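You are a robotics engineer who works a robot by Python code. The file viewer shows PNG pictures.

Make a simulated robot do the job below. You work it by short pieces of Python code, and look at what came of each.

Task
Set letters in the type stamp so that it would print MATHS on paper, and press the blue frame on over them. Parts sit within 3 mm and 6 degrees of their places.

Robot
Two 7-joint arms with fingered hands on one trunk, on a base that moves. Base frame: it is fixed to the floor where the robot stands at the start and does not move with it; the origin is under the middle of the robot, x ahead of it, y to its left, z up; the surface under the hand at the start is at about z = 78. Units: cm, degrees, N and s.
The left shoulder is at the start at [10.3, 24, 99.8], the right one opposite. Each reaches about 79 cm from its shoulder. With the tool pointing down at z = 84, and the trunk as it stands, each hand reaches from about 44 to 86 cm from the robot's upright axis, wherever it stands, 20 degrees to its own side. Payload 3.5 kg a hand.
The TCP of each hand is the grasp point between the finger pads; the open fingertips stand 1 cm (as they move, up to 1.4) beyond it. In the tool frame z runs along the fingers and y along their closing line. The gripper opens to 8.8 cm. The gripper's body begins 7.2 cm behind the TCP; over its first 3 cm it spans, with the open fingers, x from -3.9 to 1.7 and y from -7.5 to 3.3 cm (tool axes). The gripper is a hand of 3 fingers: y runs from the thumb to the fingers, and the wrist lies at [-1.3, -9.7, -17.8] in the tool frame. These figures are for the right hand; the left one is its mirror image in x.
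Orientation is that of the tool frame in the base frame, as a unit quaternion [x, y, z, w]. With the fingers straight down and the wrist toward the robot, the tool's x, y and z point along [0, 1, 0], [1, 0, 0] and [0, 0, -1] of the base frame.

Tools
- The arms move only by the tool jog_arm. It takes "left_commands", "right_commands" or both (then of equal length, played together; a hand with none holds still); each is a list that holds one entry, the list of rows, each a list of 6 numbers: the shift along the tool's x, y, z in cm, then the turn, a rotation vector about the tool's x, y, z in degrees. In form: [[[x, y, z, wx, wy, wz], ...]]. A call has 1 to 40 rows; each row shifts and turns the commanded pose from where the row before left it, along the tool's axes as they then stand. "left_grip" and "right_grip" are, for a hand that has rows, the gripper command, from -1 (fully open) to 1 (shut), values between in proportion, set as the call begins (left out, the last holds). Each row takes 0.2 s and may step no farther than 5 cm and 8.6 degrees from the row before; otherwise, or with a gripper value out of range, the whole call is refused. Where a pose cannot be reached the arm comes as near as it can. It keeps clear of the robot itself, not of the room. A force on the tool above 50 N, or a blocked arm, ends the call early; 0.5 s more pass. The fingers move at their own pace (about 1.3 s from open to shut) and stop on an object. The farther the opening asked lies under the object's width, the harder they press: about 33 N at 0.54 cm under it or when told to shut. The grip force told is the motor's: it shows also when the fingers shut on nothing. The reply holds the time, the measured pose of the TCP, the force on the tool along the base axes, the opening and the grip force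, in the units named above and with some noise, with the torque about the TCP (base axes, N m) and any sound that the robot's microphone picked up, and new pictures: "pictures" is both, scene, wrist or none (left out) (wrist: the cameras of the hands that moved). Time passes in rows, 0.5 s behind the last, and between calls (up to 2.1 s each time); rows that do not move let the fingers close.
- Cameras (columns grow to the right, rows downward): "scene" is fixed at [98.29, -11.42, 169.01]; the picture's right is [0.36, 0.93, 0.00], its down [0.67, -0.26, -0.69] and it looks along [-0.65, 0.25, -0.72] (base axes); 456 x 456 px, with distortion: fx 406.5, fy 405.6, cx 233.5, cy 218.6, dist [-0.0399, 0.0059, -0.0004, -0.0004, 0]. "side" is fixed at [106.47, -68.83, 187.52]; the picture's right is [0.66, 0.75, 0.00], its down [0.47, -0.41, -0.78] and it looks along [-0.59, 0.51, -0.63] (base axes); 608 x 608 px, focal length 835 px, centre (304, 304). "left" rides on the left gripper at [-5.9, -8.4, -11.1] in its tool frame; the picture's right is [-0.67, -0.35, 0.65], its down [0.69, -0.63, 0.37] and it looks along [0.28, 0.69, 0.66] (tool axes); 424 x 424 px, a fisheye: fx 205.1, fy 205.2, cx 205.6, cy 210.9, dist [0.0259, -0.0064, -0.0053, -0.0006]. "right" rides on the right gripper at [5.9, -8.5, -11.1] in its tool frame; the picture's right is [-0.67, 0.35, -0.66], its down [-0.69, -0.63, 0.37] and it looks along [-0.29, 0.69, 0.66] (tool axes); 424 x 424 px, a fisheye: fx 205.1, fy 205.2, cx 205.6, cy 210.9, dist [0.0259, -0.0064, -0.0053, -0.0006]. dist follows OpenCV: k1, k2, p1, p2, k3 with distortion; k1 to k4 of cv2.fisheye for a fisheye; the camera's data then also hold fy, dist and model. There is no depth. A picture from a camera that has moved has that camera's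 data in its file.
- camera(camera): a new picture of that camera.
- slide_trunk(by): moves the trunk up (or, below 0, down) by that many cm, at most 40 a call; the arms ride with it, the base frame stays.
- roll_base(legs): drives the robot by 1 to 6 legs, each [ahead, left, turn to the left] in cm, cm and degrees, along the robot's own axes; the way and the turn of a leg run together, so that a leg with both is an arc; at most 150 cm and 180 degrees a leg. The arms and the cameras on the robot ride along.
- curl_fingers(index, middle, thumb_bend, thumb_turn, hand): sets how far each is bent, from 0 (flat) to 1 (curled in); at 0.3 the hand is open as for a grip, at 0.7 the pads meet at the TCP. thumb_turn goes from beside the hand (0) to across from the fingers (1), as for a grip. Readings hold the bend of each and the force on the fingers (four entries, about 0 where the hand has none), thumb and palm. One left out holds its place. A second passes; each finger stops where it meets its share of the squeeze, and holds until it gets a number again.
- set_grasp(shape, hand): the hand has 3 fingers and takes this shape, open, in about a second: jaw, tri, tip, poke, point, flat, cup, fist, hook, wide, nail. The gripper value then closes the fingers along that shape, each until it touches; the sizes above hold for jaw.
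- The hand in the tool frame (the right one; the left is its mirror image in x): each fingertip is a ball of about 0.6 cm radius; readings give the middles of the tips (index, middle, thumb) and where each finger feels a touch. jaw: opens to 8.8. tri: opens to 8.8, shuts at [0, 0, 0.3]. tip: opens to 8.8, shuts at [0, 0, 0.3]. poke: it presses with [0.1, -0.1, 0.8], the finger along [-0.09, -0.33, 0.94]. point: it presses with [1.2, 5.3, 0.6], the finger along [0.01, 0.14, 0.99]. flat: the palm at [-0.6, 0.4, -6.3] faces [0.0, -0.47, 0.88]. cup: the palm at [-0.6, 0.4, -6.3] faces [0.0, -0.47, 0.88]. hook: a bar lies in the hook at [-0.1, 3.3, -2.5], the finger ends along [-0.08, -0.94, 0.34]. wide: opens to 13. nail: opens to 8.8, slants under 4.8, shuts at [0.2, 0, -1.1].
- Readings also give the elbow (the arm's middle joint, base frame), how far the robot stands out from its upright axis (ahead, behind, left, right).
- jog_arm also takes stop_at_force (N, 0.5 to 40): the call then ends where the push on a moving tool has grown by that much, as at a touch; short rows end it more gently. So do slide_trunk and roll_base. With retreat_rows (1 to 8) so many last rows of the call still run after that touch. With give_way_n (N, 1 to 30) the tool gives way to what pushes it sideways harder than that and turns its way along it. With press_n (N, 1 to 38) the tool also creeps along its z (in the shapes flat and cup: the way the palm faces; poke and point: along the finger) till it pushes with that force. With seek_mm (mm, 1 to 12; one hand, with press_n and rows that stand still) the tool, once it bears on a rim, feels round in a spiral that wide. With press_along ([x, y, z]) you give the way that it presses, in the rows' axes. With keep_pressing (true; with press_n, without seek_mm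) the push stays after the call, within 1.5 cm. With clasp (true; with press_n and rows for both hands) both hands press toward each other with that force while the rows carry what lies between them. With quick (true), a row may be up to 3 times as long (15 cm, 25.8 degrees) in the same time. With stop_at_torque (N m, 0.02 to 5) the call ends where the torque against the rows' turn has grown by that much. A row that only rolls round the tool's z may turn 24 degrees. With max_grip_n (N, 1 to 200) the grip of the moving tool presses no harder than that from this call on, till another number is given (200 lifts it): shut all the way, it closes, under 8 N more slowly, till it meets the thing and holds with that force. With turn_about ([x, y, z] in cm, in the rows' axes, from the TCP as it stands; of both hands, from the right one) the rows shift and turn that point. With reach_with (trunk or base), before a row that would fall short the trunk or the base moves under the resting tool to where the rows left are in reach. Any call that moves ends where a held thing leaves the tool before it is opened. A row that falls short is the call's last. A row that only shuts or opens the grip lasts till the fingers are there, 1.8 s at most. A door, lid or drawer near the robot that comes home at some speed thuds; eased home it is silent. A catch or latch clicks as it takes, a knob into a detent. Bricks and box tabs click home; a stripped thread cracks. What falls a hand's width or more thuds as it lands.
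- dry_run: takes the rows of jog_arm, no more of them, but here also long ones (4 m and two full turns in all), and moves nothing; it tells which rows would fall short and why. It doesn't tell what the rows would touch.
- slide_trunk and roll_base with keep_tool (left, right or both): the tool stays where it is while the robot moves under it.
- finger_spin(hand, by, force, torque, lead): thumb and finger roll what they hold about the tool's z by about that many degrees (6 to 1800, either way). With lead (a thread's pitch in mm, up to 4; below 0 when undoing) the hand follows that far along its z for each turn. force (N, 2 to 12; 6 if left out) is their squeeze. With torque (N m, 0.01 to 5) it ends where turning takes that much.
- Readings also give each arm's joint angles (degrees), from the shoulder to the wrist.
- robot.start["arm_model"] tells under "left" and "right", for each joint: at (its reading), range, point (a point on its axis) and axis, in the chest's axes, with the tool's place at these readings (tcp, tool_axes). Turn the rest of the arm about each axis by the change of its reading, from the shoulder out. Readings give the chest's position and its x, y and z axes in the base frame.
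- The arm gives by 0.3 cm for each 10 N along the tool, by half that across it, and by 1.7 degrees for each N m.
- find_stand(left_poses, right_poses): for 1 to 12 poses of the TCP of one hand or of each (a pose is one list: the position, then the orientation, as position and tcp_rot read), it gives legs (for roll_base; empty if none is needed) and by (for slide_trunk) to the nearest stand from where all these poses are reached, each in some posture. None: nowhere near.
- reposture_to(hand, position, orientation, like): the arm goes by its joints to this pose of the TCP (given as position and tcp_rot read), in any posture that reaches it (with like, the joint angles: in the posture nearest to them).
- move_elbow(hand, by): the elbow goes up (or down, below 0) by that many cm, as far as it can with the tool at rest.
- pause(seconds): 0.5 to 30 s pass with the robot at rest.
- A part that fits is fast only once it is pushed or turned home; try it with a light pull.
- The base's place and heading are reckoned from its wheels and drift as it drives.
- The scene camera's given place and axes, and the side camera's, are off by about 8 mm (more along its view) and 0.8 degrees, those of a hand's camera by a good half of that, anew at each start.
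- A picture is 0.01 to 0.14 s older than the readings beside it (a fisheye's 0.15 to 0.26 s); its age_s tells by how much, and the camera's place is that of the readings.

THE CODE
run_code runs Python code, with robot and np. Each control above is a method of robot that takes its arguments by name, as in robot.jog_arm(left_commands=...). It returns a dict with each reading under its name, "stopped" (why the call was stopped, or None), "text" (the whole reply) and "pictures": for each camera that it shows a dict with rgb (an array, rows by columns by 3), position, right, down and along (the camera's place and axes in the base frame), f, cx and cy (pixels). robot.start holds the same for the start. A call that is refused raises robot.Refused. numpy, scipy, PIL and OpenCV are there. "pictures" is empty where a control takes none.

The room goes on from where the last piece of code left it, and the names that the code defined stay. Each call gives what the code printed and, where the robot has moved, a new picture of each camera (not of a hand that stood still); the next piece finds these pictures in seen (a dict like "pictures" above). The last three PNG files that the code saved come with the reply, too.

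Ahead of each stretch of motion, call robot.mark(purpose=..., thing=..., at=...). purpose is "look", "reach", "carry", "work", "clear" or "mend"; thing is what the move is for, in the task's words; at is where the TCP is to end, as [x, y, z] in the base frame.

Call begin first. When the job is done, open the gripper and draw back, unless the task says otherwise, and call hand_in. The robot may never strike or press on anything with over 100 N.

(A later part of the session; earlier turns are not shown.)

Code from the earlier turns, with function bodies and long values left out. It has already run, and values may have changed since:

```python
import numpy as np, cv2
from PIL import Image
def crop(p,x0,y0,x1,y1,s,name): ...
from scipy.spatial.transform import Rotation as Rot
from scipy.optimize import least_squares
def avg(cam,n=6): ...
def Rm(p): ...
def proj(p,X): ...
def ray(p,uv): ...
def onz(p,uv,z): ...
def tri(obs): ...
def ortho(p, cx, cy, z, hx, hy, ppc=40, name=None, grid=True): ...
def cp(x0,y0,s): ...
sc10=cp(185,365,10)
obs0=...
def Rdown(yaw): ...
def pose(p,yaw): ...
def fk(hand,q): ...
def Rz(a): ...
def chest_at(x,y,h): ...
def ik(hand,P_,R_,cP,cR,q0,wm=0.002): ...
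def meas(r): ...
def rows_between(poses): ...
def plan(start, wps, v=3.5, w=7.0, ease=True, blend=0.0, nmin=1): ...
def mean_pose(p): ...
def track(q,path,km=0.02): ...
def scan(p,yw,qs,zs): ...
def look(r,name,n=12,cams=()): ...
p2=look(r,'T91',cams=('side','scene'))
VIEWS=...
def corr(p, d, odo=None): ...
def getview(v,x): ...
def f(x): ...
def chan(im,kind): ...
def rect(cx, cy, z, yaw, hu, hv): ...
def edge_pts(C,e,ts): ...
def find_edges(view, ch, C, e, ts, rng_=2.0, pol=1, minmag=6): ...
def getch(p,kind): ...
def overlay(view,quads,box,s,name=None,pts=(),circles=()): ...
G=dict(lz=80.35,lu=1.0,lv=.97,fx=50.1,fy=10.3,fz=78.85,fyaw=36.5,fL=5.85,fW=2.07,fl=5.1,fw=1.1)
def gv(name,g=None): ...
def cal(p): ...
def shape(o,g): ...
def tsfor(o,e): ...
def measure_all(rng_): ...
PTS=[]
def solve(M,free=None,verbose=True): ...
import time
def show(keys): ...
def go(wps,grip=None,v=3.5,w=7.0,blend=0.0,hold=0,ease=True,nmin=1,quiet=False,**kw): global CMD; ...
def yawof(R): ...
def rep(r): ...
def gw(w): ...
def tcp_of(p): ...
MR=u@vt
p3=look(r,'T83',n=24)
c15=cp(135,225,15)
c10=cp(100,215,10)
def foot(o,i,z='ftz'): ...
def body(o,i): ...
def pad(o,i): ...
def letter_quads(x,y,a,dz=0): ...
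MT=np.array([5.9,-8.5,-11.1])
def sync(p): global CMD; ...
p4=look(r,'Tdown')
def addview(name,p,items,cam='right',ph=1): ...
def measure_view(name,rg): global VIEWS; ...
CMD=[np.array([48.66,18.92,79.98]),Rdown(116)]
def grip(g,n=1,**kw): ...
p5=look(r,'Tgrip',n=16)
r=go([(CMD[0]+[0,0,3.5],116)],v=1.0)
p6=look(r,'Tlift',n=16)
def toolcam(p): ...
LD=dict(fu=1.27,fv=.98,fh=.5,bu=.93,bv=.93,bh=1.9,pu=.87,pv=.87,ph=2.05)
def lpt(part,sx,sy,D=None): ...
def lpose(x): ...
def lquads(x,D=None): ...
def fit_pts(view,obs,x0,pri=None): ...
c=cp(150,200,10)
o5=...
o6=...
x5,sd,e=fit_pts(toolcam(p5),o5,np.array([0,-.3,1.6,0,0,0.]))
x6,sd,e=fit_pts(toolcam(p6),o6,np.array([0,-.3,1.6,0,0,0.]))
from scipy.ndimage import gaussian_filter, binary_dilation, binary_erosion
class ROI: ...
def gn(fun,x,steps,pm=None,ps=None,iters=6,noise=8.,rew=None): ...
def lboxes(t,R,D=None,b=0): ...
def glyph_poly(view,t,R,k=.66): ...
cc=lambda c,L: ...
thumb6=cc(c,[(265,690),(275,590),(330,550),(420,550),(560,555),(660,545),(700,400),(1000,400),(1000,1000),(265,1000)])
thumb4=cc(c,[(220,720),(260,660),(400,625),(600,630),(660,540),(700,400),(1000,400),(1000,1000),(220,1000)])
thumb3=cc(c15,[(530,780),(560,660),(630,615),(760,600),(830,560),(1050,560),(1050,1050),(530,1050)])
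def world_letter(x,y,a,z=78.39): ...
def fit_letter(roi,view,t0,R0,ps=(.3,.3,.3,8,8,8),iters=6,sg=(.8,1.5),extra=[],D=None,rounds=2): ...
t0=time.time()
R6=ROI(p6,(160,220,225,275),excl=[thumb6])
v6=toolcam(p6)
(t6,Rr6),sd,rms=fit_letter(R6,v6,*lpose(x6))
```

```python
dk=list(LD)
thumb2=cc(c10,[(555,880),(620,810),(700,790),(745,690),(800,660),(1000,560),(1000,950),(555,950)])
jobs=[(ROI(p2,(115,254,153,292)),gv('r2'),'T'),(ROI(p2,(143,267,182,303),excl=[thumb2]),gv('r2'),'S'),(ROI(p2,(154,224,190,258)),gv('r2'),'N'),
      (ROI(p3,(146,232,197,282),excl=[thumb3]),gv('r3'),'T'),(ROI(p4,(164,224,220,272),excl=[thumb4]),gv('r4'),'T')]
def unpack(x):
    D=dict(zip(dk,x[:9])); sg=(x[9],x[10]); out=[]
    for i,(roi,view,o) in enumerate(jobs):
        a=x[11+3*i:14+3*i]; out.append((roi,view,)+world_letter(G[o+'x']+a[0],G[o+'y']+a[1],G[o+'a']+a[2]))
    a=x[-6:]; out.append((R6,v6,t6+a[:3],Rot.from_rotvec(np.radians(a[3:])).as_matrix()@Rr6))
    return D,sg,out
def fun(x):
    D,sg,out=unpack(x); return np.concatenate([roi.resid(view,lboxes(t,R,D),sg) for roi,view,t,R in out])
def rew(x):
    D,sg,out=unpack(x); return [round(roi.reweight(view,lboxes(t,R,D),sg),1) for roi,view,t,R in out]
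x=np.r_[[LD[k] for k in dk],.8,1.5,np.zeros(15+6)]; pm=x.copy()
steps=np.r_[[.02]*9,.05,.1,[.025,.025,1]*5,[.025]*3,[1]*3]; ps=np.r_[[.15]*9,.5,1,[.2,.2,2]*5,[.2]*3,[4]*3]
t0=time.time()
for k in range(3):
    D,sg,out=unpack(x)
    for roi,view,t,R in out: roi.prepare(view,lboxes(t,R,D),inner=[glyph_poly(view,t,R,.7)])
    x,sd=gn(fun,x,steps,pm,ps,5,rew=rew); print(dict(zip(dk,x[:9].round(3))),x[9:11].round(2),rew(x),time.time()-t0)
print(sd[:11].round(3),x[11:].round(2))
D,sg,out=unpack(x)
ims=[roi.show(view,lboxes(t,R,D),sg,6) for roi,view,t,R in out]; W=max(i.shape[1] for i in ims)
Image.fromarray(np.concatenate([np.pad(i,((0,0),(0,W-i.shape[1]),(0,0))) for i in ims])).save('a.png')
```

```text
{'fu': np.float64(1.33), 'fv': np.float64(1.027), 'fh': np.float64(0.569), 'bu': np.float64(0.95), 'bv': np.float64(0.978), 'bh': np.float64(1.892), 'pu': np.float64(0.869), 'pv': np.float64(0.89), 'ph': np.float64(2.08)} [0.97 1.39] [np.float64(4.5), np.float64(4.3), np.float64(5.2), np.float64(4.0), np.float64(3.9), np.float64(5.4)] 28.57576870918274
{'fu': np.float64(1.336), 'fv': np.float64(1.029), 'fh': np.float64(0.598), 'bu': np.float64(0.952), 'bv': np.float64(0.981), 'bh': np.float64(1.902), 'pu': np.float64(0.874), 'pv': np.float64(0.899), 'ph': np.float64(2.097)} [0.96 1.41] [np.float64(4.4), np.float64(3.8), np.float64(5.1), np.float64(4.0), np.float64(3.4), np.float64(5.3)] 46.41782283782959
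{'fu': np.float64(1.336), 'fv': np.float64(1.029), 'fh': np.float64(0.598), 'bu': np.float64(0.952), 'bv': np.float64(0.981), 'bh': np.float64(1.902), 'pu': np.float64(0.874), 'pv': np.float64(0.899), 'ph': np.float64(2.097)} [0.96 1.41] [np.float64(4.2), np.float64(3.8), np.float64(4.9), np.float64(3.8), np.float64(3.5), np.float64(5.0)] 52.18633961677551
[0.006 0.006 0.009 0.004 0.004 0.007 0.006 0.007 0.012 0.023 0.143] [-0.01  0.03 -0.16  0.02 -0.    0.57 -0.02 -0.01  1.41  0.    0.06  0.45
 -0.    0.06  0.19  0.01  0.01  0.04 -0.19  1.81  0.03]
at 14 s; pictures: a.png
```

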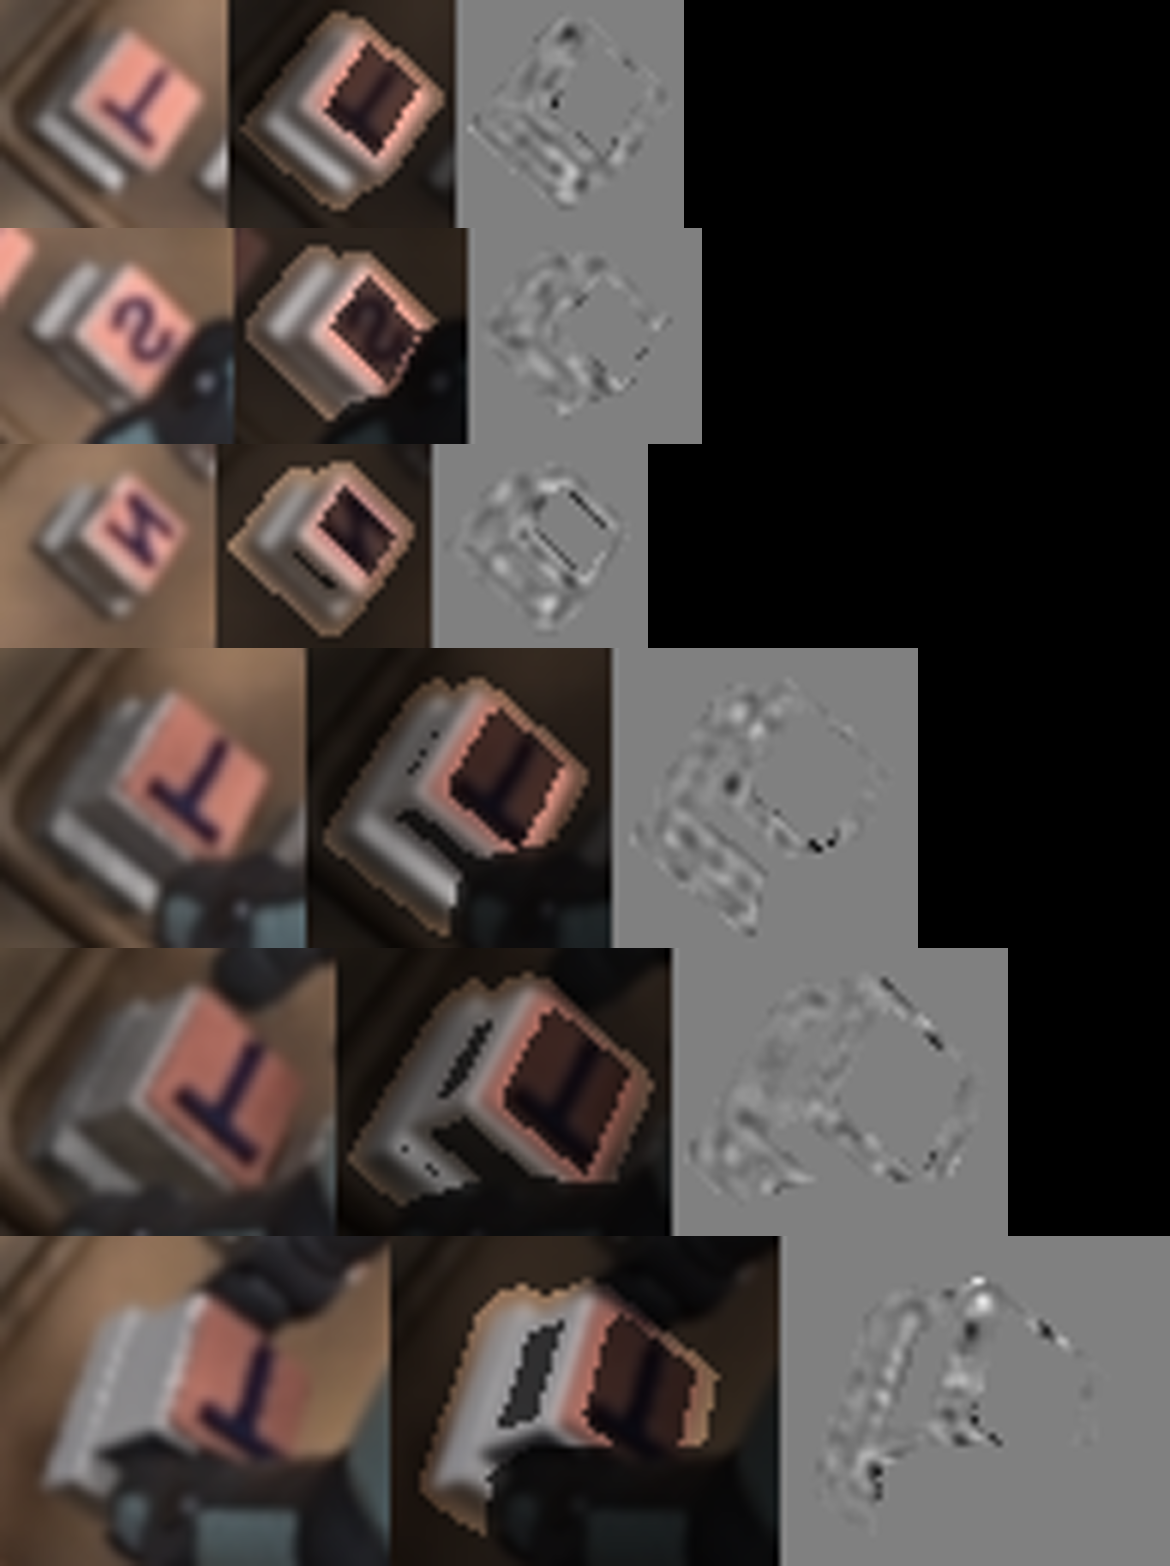

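```python
def setgamma(roi,gam):
    lin=255*(roi.im/255)**gam; Y=lin@[.299,.587,.114]; roi.Y=Y; roi.C=np.stack([lin[...,0]-Y,lin[...,2]-Y],-1); roi.gam=gam
    Ys=np.maximum(gaussian_filter(Y,.7),3); roi.gw=((Ys/255)**(1/gam-1)/gam)**2
def _reweight(s,view,boxes,sg,c=7):
    g=s.gw[s.m] if hasattr(s,'gw') else 1
    if np.all(s.wt==1): s.wt=s.wt*g
    f=s.resid(view,boxes,sg,True); e=(f[0][:,0]-s.Y[s.m])*np.sqrt(g); s.wt=g/(1+(e/c)**2); return float(np.sqrt(np.mean(e**2)))
ROI.reweight=_reweight
def _show(s,view,boxes,sg,k=7):
    gam=getattr(s,'gam',1); g=s.gw[s.m] if hasattr(s,'gw') else 1
    f=s.resid(view,boxes,sg,True); Y=f[0][:,0]; R=Y+f[1][:,0]; B=Y+f[1][:,1]; Gc=(Y-.299*R-.114*B)/.587
    im=s.im*0.35; im[s.m]=255*(np.clip(np.stack([R,Gc,B],1),0,255)/255)**(1/gam); e=np.full(s.im.shape,128.); e[s.m]=128+4*((s.Y[s.m]-Y)*np.sqrt(g))[:,None]
    return cv2.resize(np.clip(np.concatenate([s.im,im,e],1),0,255).astype(np.uint8),None,fx=k,fy=k,interpolation=cv2.INTER_CUBIC)
ROI.show=_show
xg1=x.copy()
for roi,*_ in out: setgamma(roi,2.2)
for k in range(3):
    D,sg,out=unpack(x)
    for roi,view,t,R in out: roi.prepare(view,lboxes(t,R,D),inner=[glyph_poly(view,t,R,.7)])
    x,sd=gn(fun,x,steps,pm,ps,5,rew=rew); print(dict(zip(dk,x[:9].round(3).tolist())),x[9:11].round(2),rew(x))
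print(sd[:11].round(3),x[11:].round(2))
D,sg,out=unpack(x)
def stack(ims,name):
    W=max(i.shape[1] for i in ims); Image.fromarray(np.concatenate([np.pad(i,((0,0),(0,W-i.shape[1]),(0,0))) for i in ims])).save(name)
stack([roi.show(view,lboxes(t,R,D),sg,6) for roi,view,t,R in out],'a.png')
```

```text
{'fu': 1.303, 'fv': 1.012, 'fh': 0.601, 'bu': 0.946, 'bv': 0.98, 'bh': 1.919, 'pu': 0.879, 'pv': 0.892, 'ph': 2.105} [0.89 1.15] [4.2, 4.1, 4.7, 3.8, 3.0, 5.2]
{'fu': 1.303, 'fv': 1.012, 'fh': 0.601, 'bu': 0.946, 'bv': 0.98, 'bh': 1.919, 'pu': 0.879, 'pv': 0.892, 'ph': 2.105} [0.89 1.15] [4.1, 4.0, 4.6, 3.1, 2.9, 5.0]
{'fu': 1.303, 'fv': 1.012, 'fh': 0.601, 'bu': 0.946, 'bv': 0.98, 'bh': 1.919, 'pu': 0.879, 'pv': 0.892, 'ph': 2.105} [0.89 1.15] [4.1, 4.0, 4.6, 3.1, 2.9, 5.0]
[0.006 0.006 0.008 0.004 0.005 0.008 0.006 0.007 0.012 0.022 0.09 ] [-0.01  0.02 -0.06  0.   -0.02  0.37 -0.03 -0.01  1.56  0.    0.04  0.35
 -0.    0.05  0.08 -0.01 -0.03  0.04  0.49  0.49  0.85]
at 14 s; pictures: a.png
```

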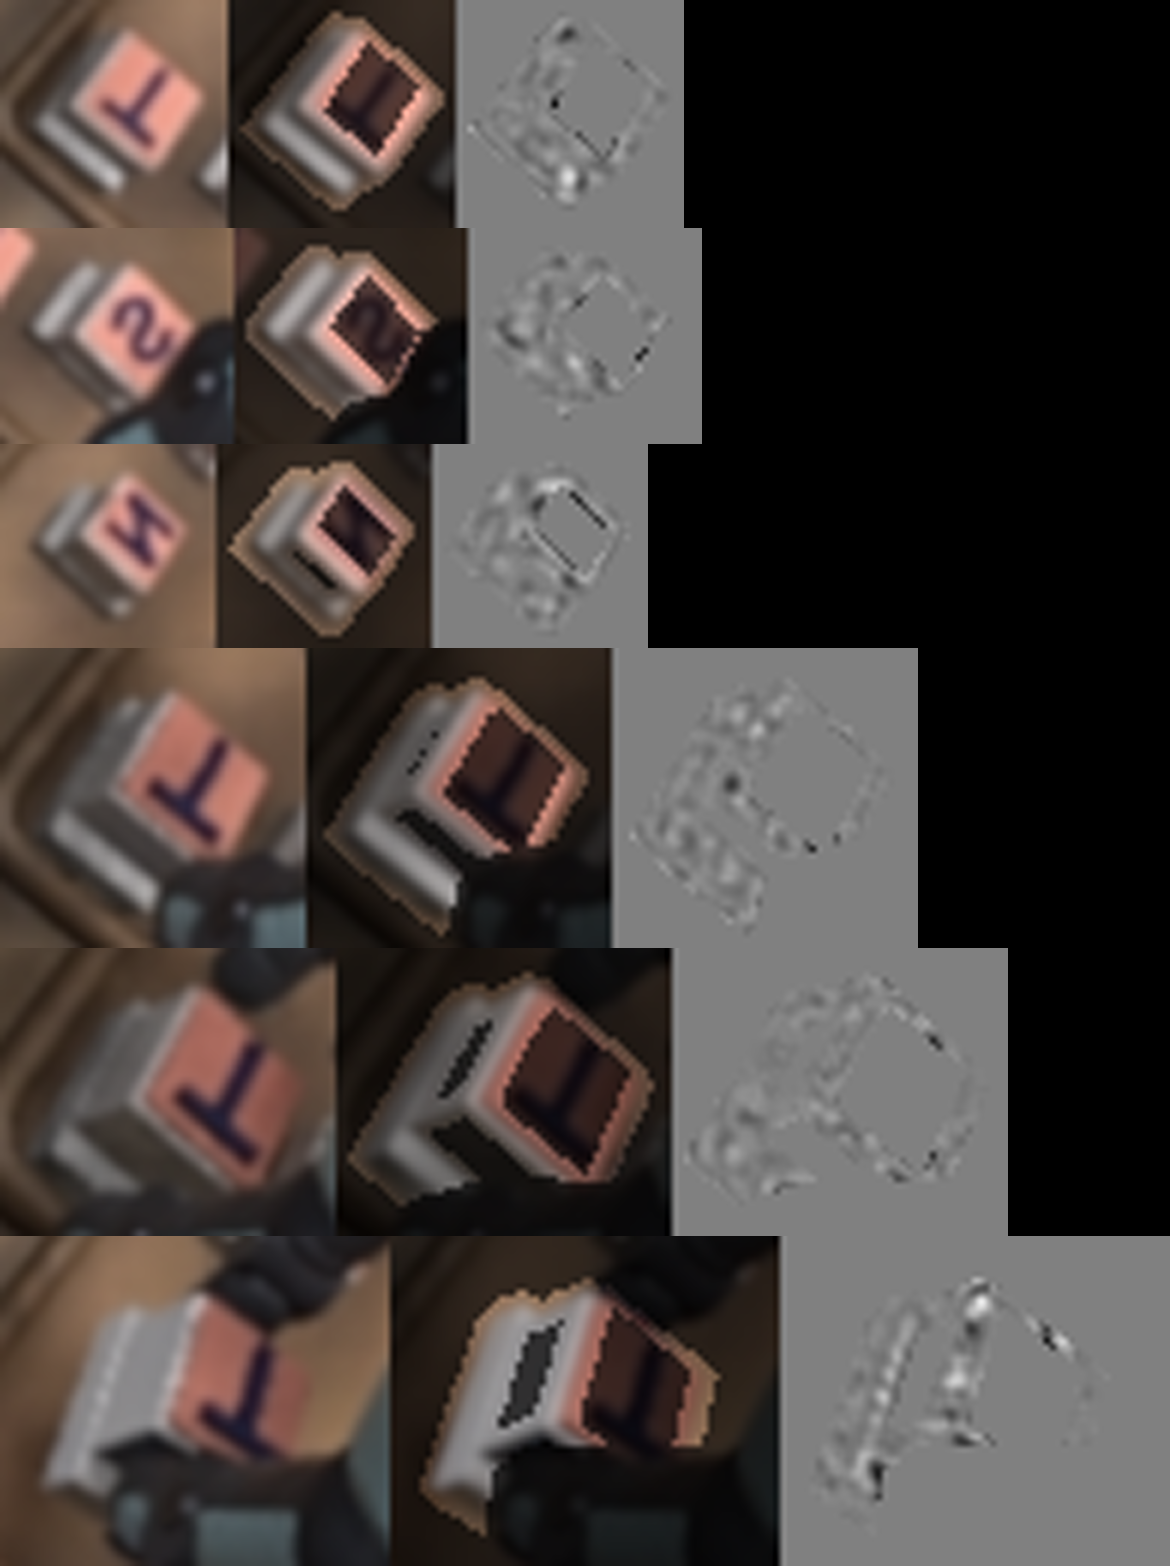

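```python
LD.update(fu=1.3,fv=1.0,fh=.6,bu=.945,bv=.97,bh=1.92,pu=.878,pv=.885,ph=2.1); SG=(.9,1.2)
(t6,Rr6),sd,rms=fit_letter(R6,v6,t6,Rr6,sg=SG); print(t6.round(2),np.degrees(Rot.from_matrix(Rr6).as_rotvec()).round(1),sd.round(2),rms)
ST=dict(x=73.06,y=-2.34,z=86.55,a=23.5)
def camat(P_,R_,p):
    q=dict(p); q['position']=P_+R_@MT; q['right'],q['down'],q['along']=MR@R_.T; return cal(q)
ims=[]
for P_ in [[73,-2.3,91],[73,-2.3,95],[72,-5,94],[71,-6,97]]:
    R_=Rdown(23.5)@Rr6.T
    ims.append(overlay(camat(np.array(P_),R_,p6),[rect(ST['x'],ST['y'],ST['z'],ST['a'],1.6,5.3)],(60,170,300,400),2.5))
Image.fromarray(np.concatenate([np.concatenate(ims[:2],1),np.concatenate(ims[2:],1)])).save('a.png')
path=plan(CMD,[([51,17,89],Rdown(108)),([66,4,94],Rdown(45)),([73,-2.3,94],Rdown(23.5)@Rr6.T)],blend=2)
print(len(path),robot.dry_run(right_commands=[rows_between(path)])['text'])
```

```text
[ 0.19 -0.49  1.46] [ 4.   2.4 -9. ] [0.01 0.02 0.02 0.44 0.42 0.36] 5.42926365763996
18 every row is in reach
right fingertips at the last pose, as now bent (base frame): [[73.9, -2.0, 93.8], [72.6, -3.0, 98.8], [71.5, -2.8, 93.7]]
at 14 s; pictures: scene, side, a.png
```

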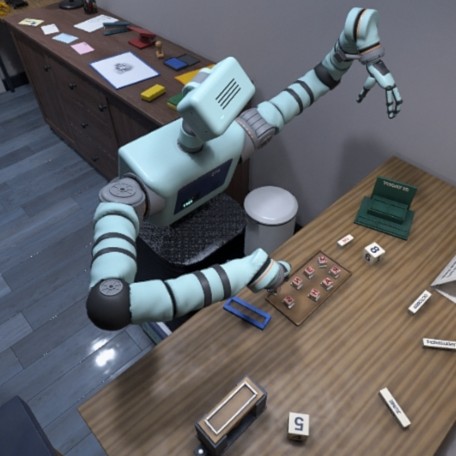

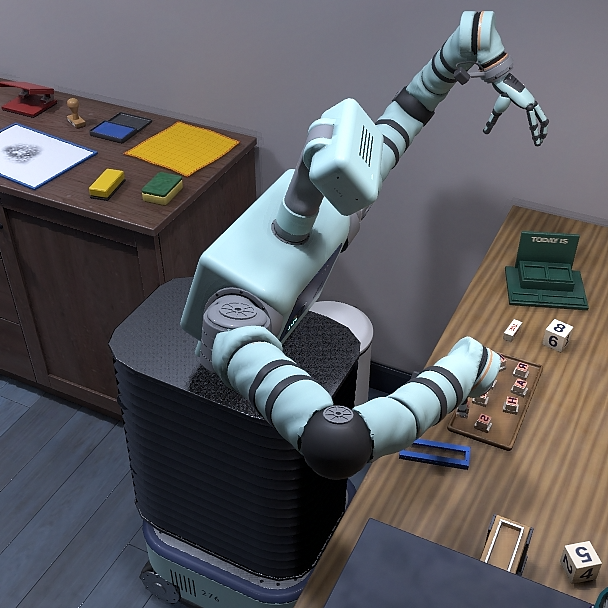

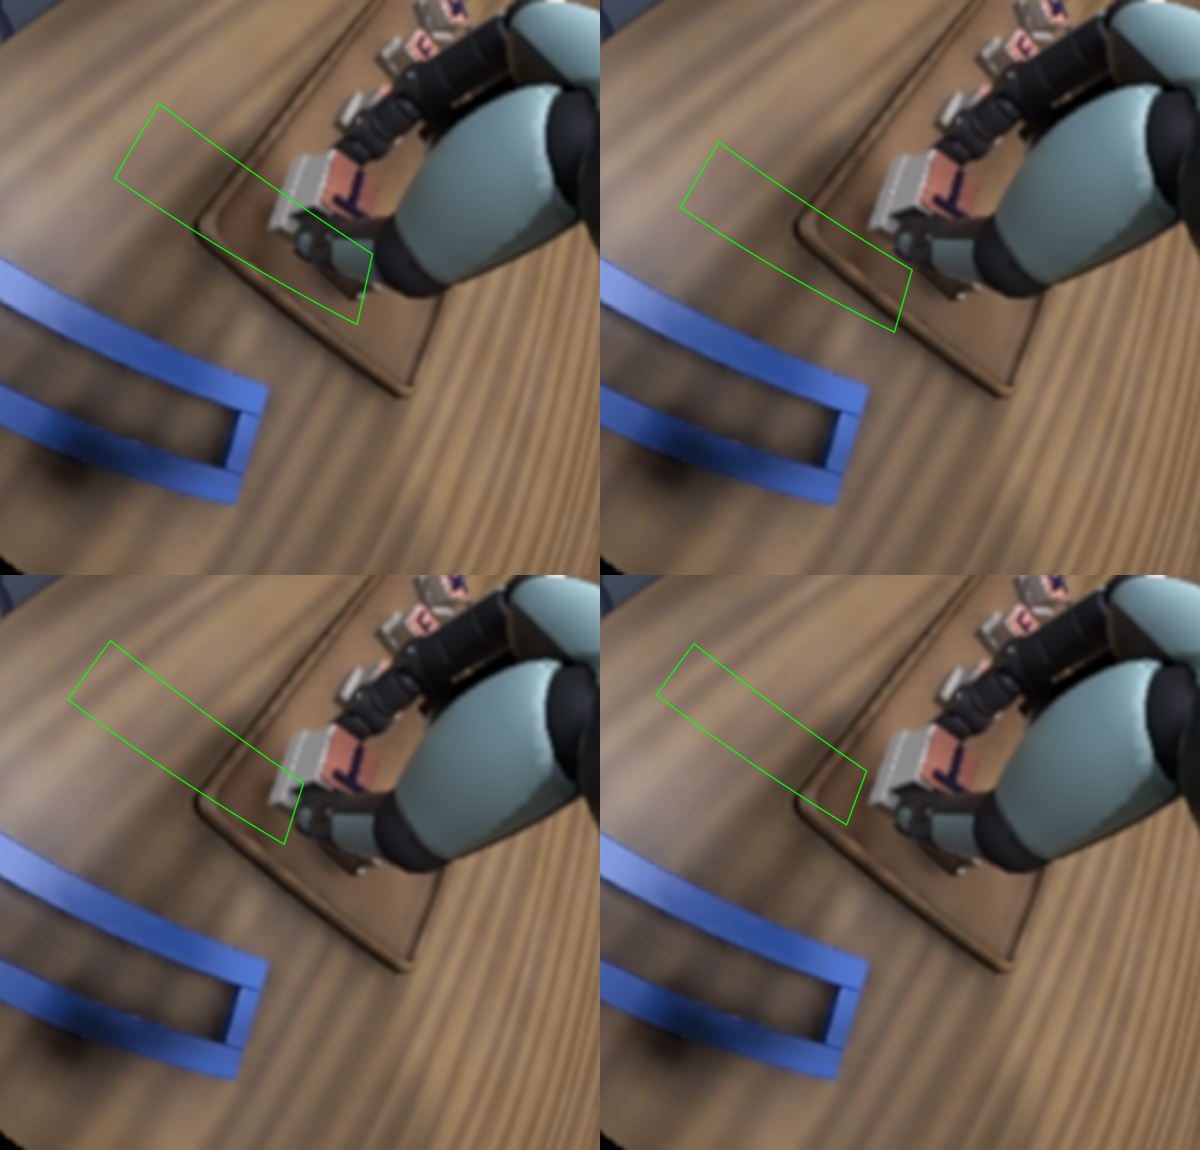

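```python
r=go([([51,17,89],Rdown(108)),([66,4,95],Rdown(45)),([73,-2.3,95],Rdown(23.5)@Rr6.T)],blend=2)
p7=look(r,'st95',n=20,cams=('scene','side'))
p7['cmd']=[CMD[0].copy(),CMD[1].copy()]
print(tcp_of(p7)[0])
crop(p7,70,200,230,330,7,'a.png');
```

```text
t 16.9 stopped stopped in row 12 (right hand): the held thing left the tool; the commanded pose is now the measured one pos [62.75  6.62 93.52] cmd [62.75  6.62 93.52] yaw 58.7 z [-0.006 -0.    -1.   ] F [0.0, -0.1, 0.1] w 0.02 gf 0.0
   tips [[0.1, 0.54, 0.41], [-0.69, -0.32, -3.93], [-0.05, -0.98, 0.16]] ff [0.0, 0.0, 0.0, 0.0, 0.1, 0.1] q [120.1, 88.7, -89.1, 116.3, 113.4, -60.0, 36.6] el [48.03, -29.56, 112.49]
   >> right joints allow a turn about the tool's z of: [130.0, -70.0]
   >> heard: thud
   >> stopped in row 12 (right hand): the held thing left the tool; the commanded pose is now the measured one
[62.78382188  6.70544779 93.57060777]
at 17 s; pictures: scene, right, side, a.png
```

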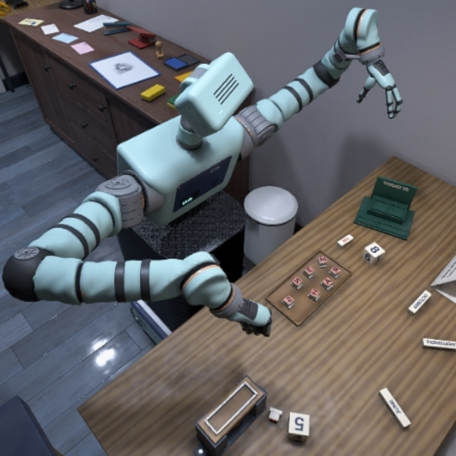

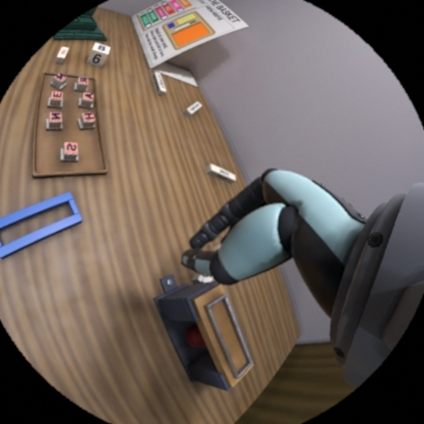

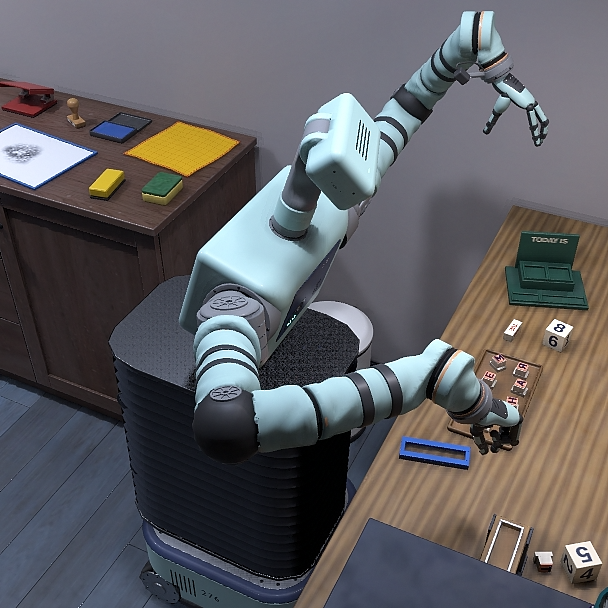

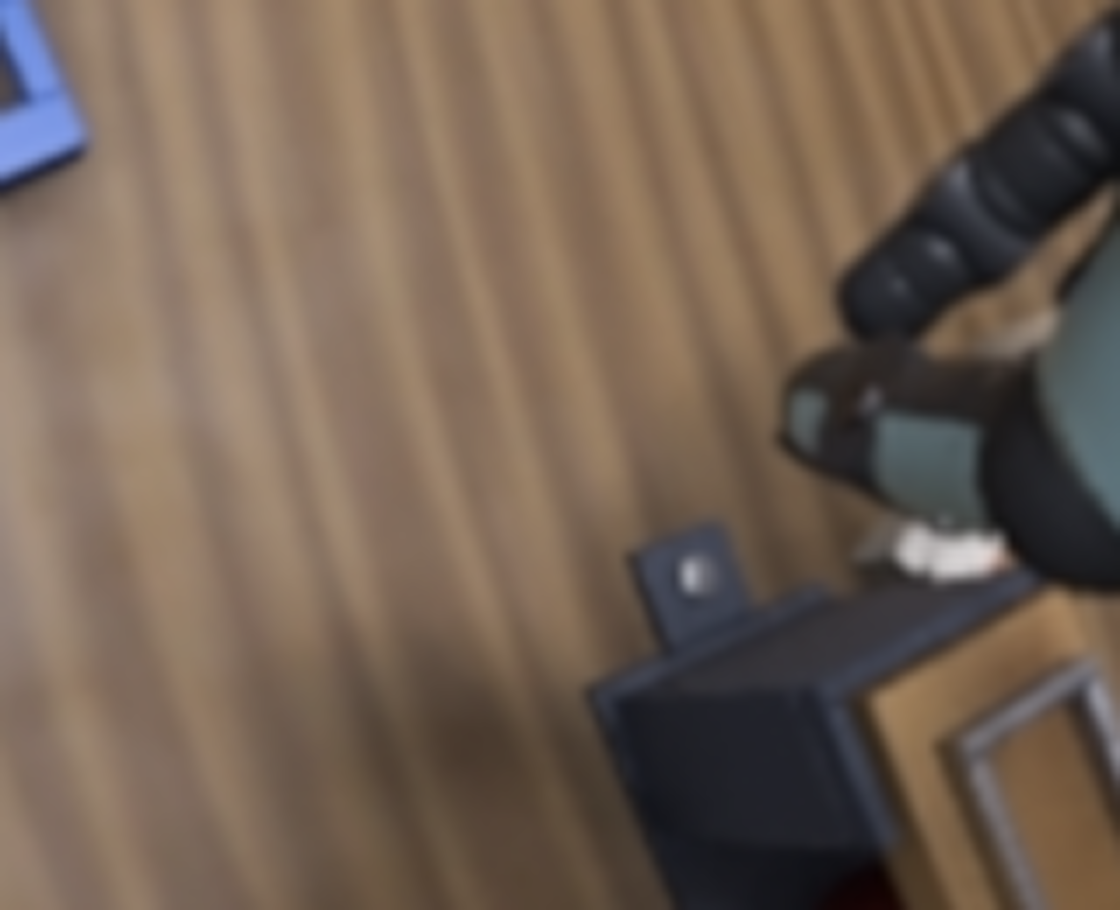

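```python
sd7=avg('side',16); sc7=avg('scene',16); l7=avg('left',12)
crop(sd7,505,520,608,600,10,'a.png'); crop(sc7,250,390,320,450,14,'b.png'); crop(p7,180,255,240,300,16,'c.png')
```

```text
at 17 s; pictures: a.png, b.png, c.png
```

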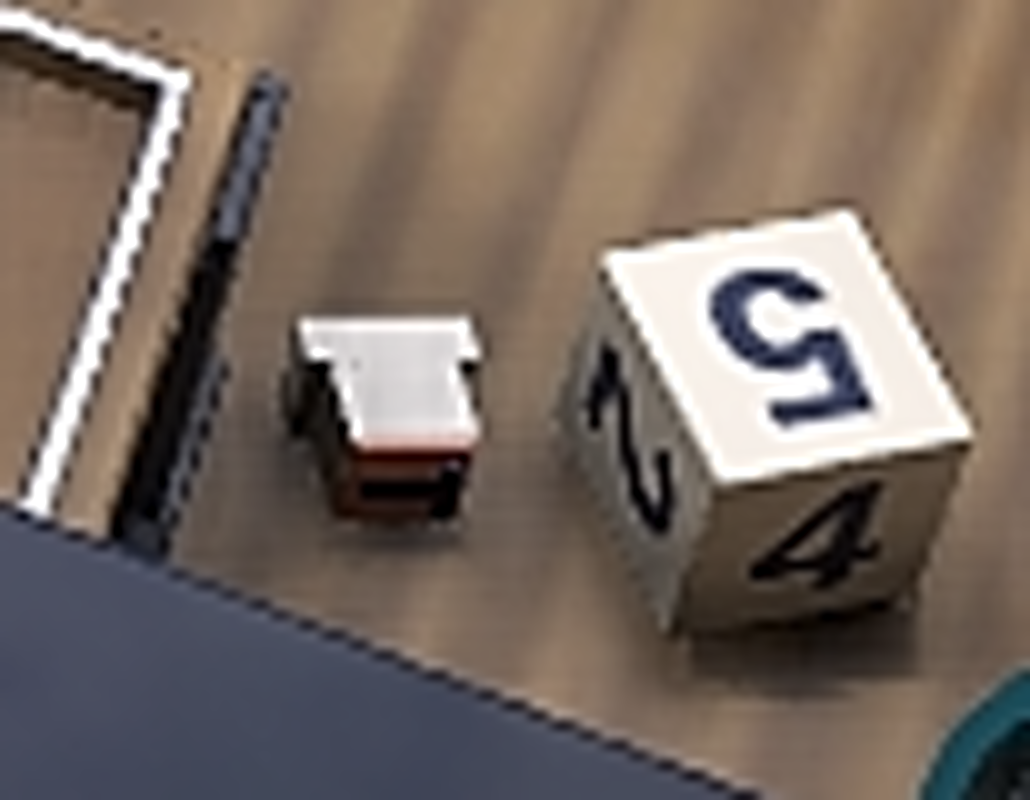

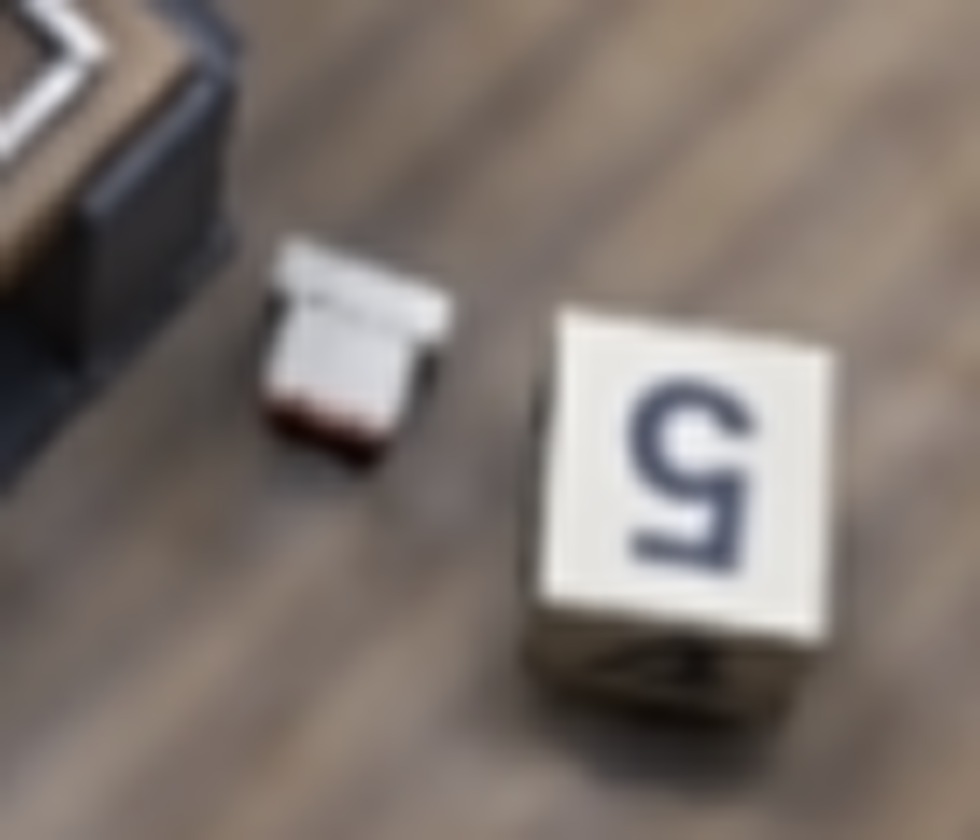

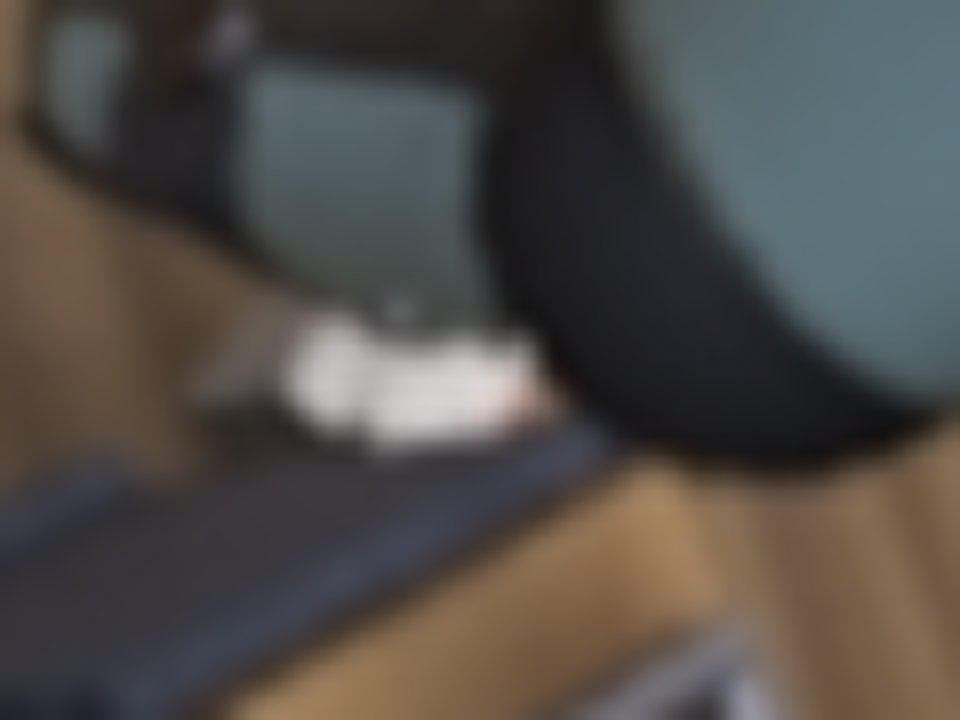

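```python
crop(p7,145,265,265,400,8,'a.png')
crop(sc7,185,365,285,456,10,'b.png')
crop(sd7,470,505,560,585,11,'c.png')
```

```text
at 17 s; pictures: a.png, b.png, c.png
```

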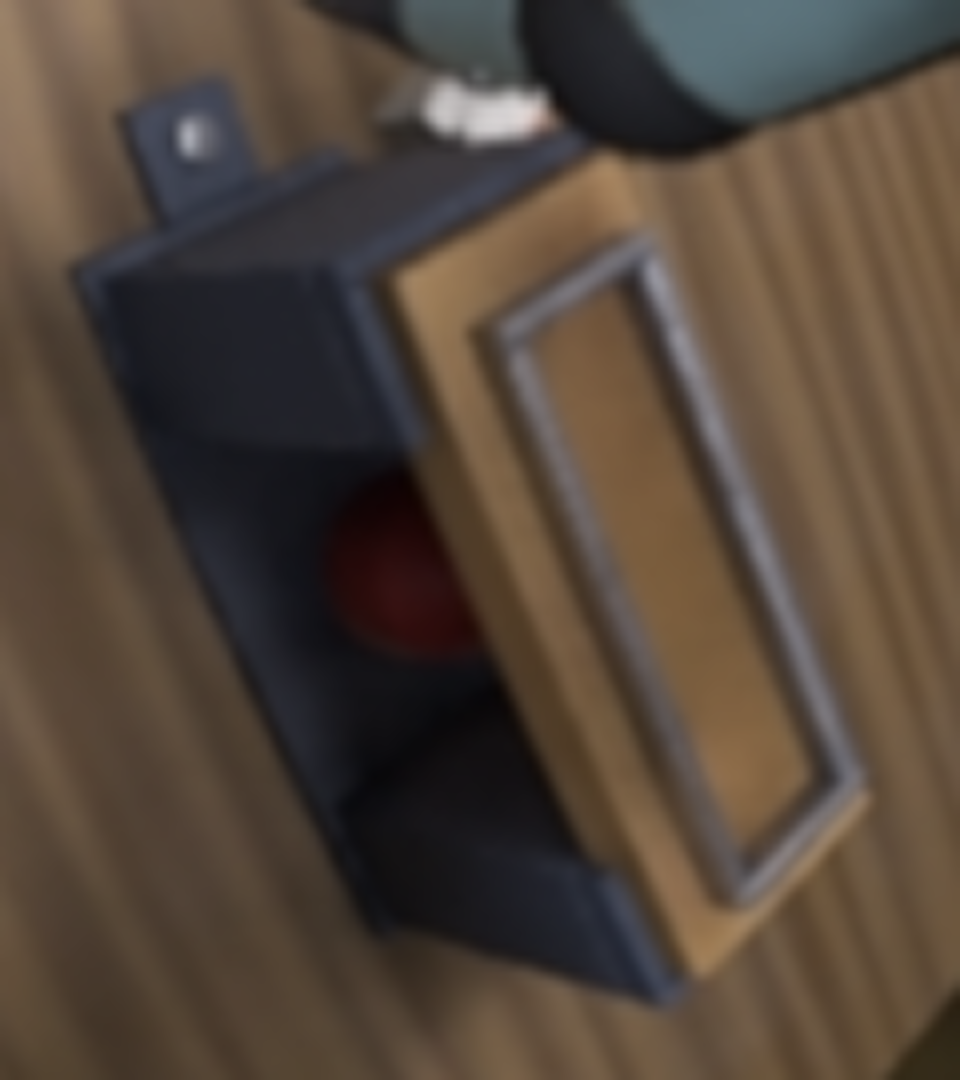

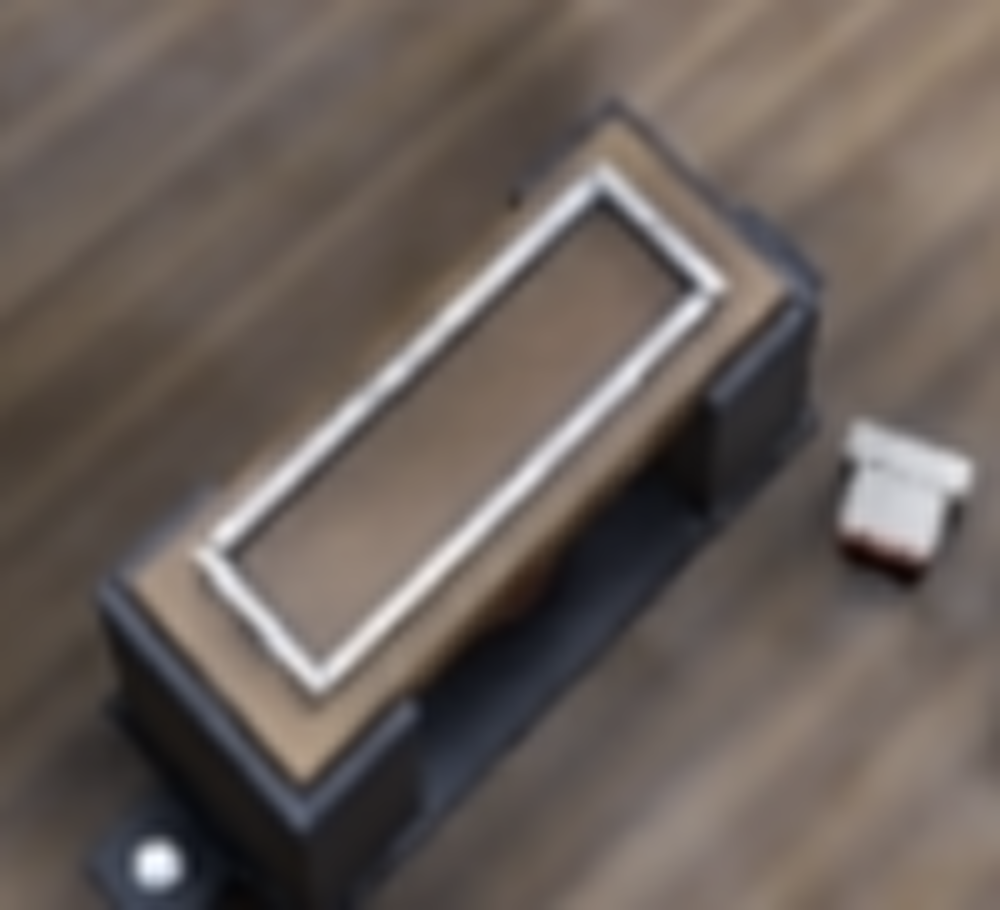

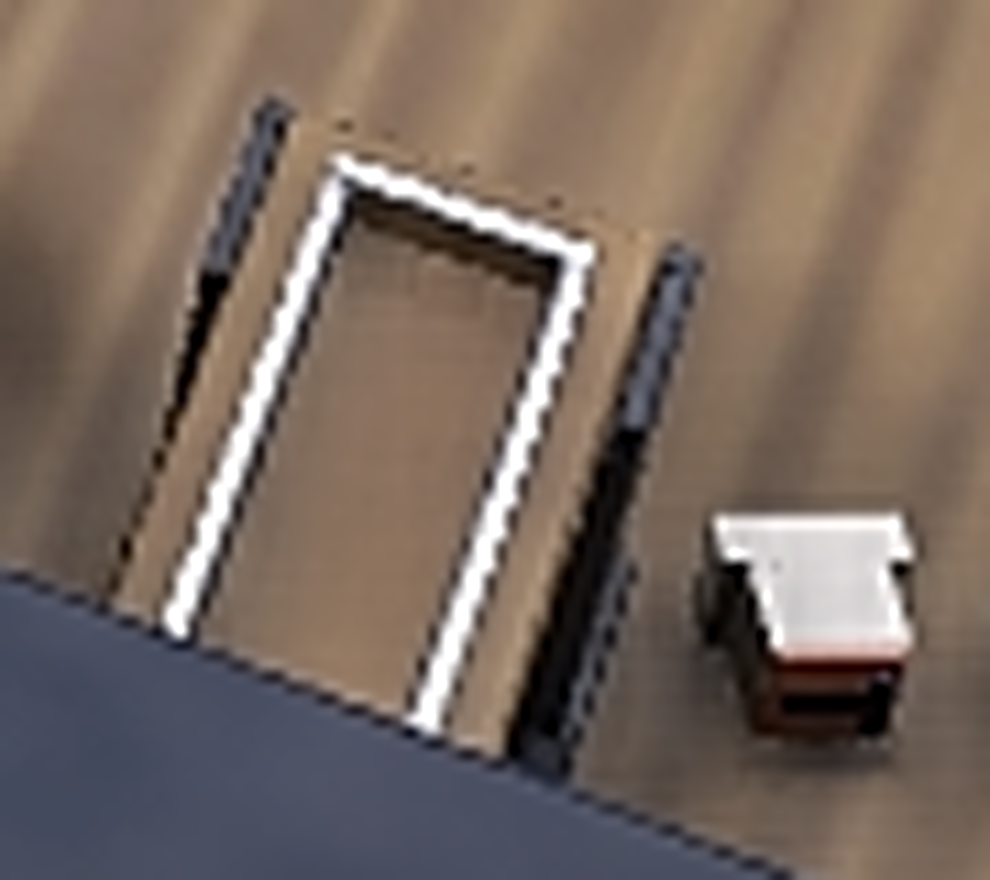

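```python
c8=cp(145,265,8); s11=cp(470,505,11); s10=cp(505,520,10); c14=cp(250,390,14)
addview('r7',p7,{'Fo':[0,1,3]})
G.update(sx=73.06,sy=-2.34,sa=23.5,rz=86.55,ru=1.55,rv=5.3,wz=86.0,wu=2.6,wv=6.5,kz=85.7,ku=3,kv=6.9,pz=78.4,pu=3.2,pv=7.2,tx=74,ty=6,tz=80,ta=-41,dx=79,dy=10,dz=82,da=20,dh=2)
def sp(z,u,v,i): return lambda g: rect(g['sx'],g['sy'],g[z],g['sa'],g[u],g[v])[i]
rim=lambda i:sp('rz','ru','rv',i); wood=lambda i:sp('wz','wu','wv',i); stand=lambda i:sp('kz','ku','kv',i); plate=lambda i:sp('pz','pu','pv',i)
def tp(h,u): return lambda g: np.array([g['tx'],g['ty'],g['tz']])+Rz(g['ta'])@np.array([h,u,0])
die=lambda i: (lambda g: rect(g['dx'],g['dy'],g['dz'],g['da'],g['dh'],g['dh'])[i])
C_,B_,A_,D_=0,1,2,3
PTS+= [('r7',rim(A_),c8(507,335),.3),('r7',rim(B_),c8(642,252),.3),('r7',rim(C_),c8(851,782),.3),('r7',rim(D_),c8(740,893),.3),
 ('r7',wood(A_),c8(390,272),.3),('r7',wood(B_),c8(615,150),.5),('r7',wood(C_),c8(872,798),.4),('r7',wood(D_),c8(697,980),.3),('r7',stand(A_),c8(333,262),.5),('r7',stand(D_),c8(668,1003),.5),('r7',plate(A_),c8(78,272),.5),('r7',plate(B_),c8(335,148),.5),
 ('scene',wood(A_),sc10(615,118),.4),('scene',wood(B_),sc10(790,290),.4),('scene',wood(C_),sc10(303,783),.4),('scene',wood(D_),sc10(130,583),.4),('scene',stand(A_),sc10(612,98),.5),('scene',stand(C_),sc10(305,828),.5),('scene',stand(D_),sc10(98,595),.5),('scene',plate(B_),sc10(818,425),.6),
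 ('side',rim(A_),s11(342,168),.3),('side',rim(B_),s11(580,258),.3),('side',stand(A_),s11(265,95),.5),('side',stand(B_),s11(705,255),.5),
 ('side',tp(0,-1.3),s10(298,320),.3),('side',tp(0,1.3),s10(472,318),.3),('side',tp(1.92,-.945),s10(352,442),.3),('side',tp(1.92,.945),s10(478,440),.3),
 ('scene',tp(0,-1.3),c14(288,238),.4),('scene',tp(0,1.3),c14(455,293),.4),('scene',tp(1.92,-.945),c14(265,392),.4),('scene',tp(1.92,.945),c14(395,432),.4),('r7',tp(0,-1.3),cp(180,255,16)(290,395),1.5),('r7',tp(1.92,-.945),cp(180,255,16)(505,435),1.5)]
for i,(a,b) in enumerate(zip([(722,485),(973,440),(850,210),(603,255)],[(540,600),(825,640),(835,352),(562,312)])): PTS+=[('side',die(i),s10(*a),.4),('scene',die(i),c14(*b),.4)]
for k,i in dict(rA=A_,rB=B_,rC=C_,rD=D_).items():
    for v in ['scene','right','left']: PTS.append((v,rim(i),obs0[k][v],.3 if v=='scene' else .5))
G['da']=-25
SD=solve([],['sx','sy','sa','rz','ru','rv','wz','wu','wv','kz','ku','kv','pz','pu','pv','tx','ty','tz','ta','dx','dy','dz','da','dh'],False)
M=measure_all(2.5); SD=solve(M); 
show(['sx','sy','sa','rz','ru','rv','wz','wu','wv','kz','ku','kv','pz','pu','pv','tx','ty','tz','ta','dx','dy','dz','da','dh','lz','fz','fbz']+[f'right{j}' for j in range(6)]+[f'r7_{j}' for j in range(6)])
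for n in VIEWS:
    e=[proj(gv(n),k(G))[0]-uv for name,k,uv,s_ in PTS if name==n]
    if e: print(n,np.sqrt(np.mean(np.square(e))).round(2),np.abs(e).max().round(1))
```

```text
scene 143 rms 0.53; side 149 rms 0.55; left 148 rms 0.25; right 67 rms 0.24; r1 157 rms 0.3; r2 102 rms 0.32; l1 121 rms 0.45; r3 39 rms 0.17; r4 31 rms 0.13; r7 15 rms 0.08; 
{'sx': (72.91, 0.11), 'sy': (-1.92, 0.11), 'sa': (23.3, 0.24), 'rz': (86.85, 0.3), 'ru': (1.54, 0.02), 'rv': (5.21, 0.03), 'wz': (86.1, 0.3), 'wu': (2.47, 0.03), 'wv': (6.57, 0.04), 'kz': (85.57, 0.31), 'ku': (2.91, 0.04), 'kv': (6.99, 0.05), 'pz': (78.22, 0.34), 'pu': (3.11, 0.07), 'pv': (7.24, 0.07), 'tx': (74.59, 0.12), 'ty': (7.36, 0.13), 'tz': (79.91, 0.34), 'ta': (-40.25, 1.1), 'dx': (79.25, 0.12), 'dy': (10.14, 0.15), 'dz': (81.82, 0.35), 'da': (-29.53, 0.56), 'dh': (1.98, 0.02), 'lz': (80.73, 0.3), 'fz': (79.07, 0.3), 'fbz': (78.68, 0.32), 'right0': (0.32, 0.2), 'right1': (0.1, 0.13), 'right2': (-0.0, 0.19), 'right3': (0.06, 0.16), 'right4': (-0.01, 0.15), 'right5': (-0.21, 0.16), 'r7_0': (-0.03, 0.07), 'r7_1': (0.09, 0.09), 'r7_2': (0.14, 0.09), 'r7_3': (0.11, 0.16), 'r7_4': (0.03, 0.12), 'r7_5': (0.02, 0.1)}
scene 0.32 1.0
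side 0.33 0.8
left 0.48 1.1
right 0.26 0.4
r2 0.39 0.8
r3 0.49 1.2
r7 1.31 4.9
at 17 s; pictures: none, as the robot has not moved
```

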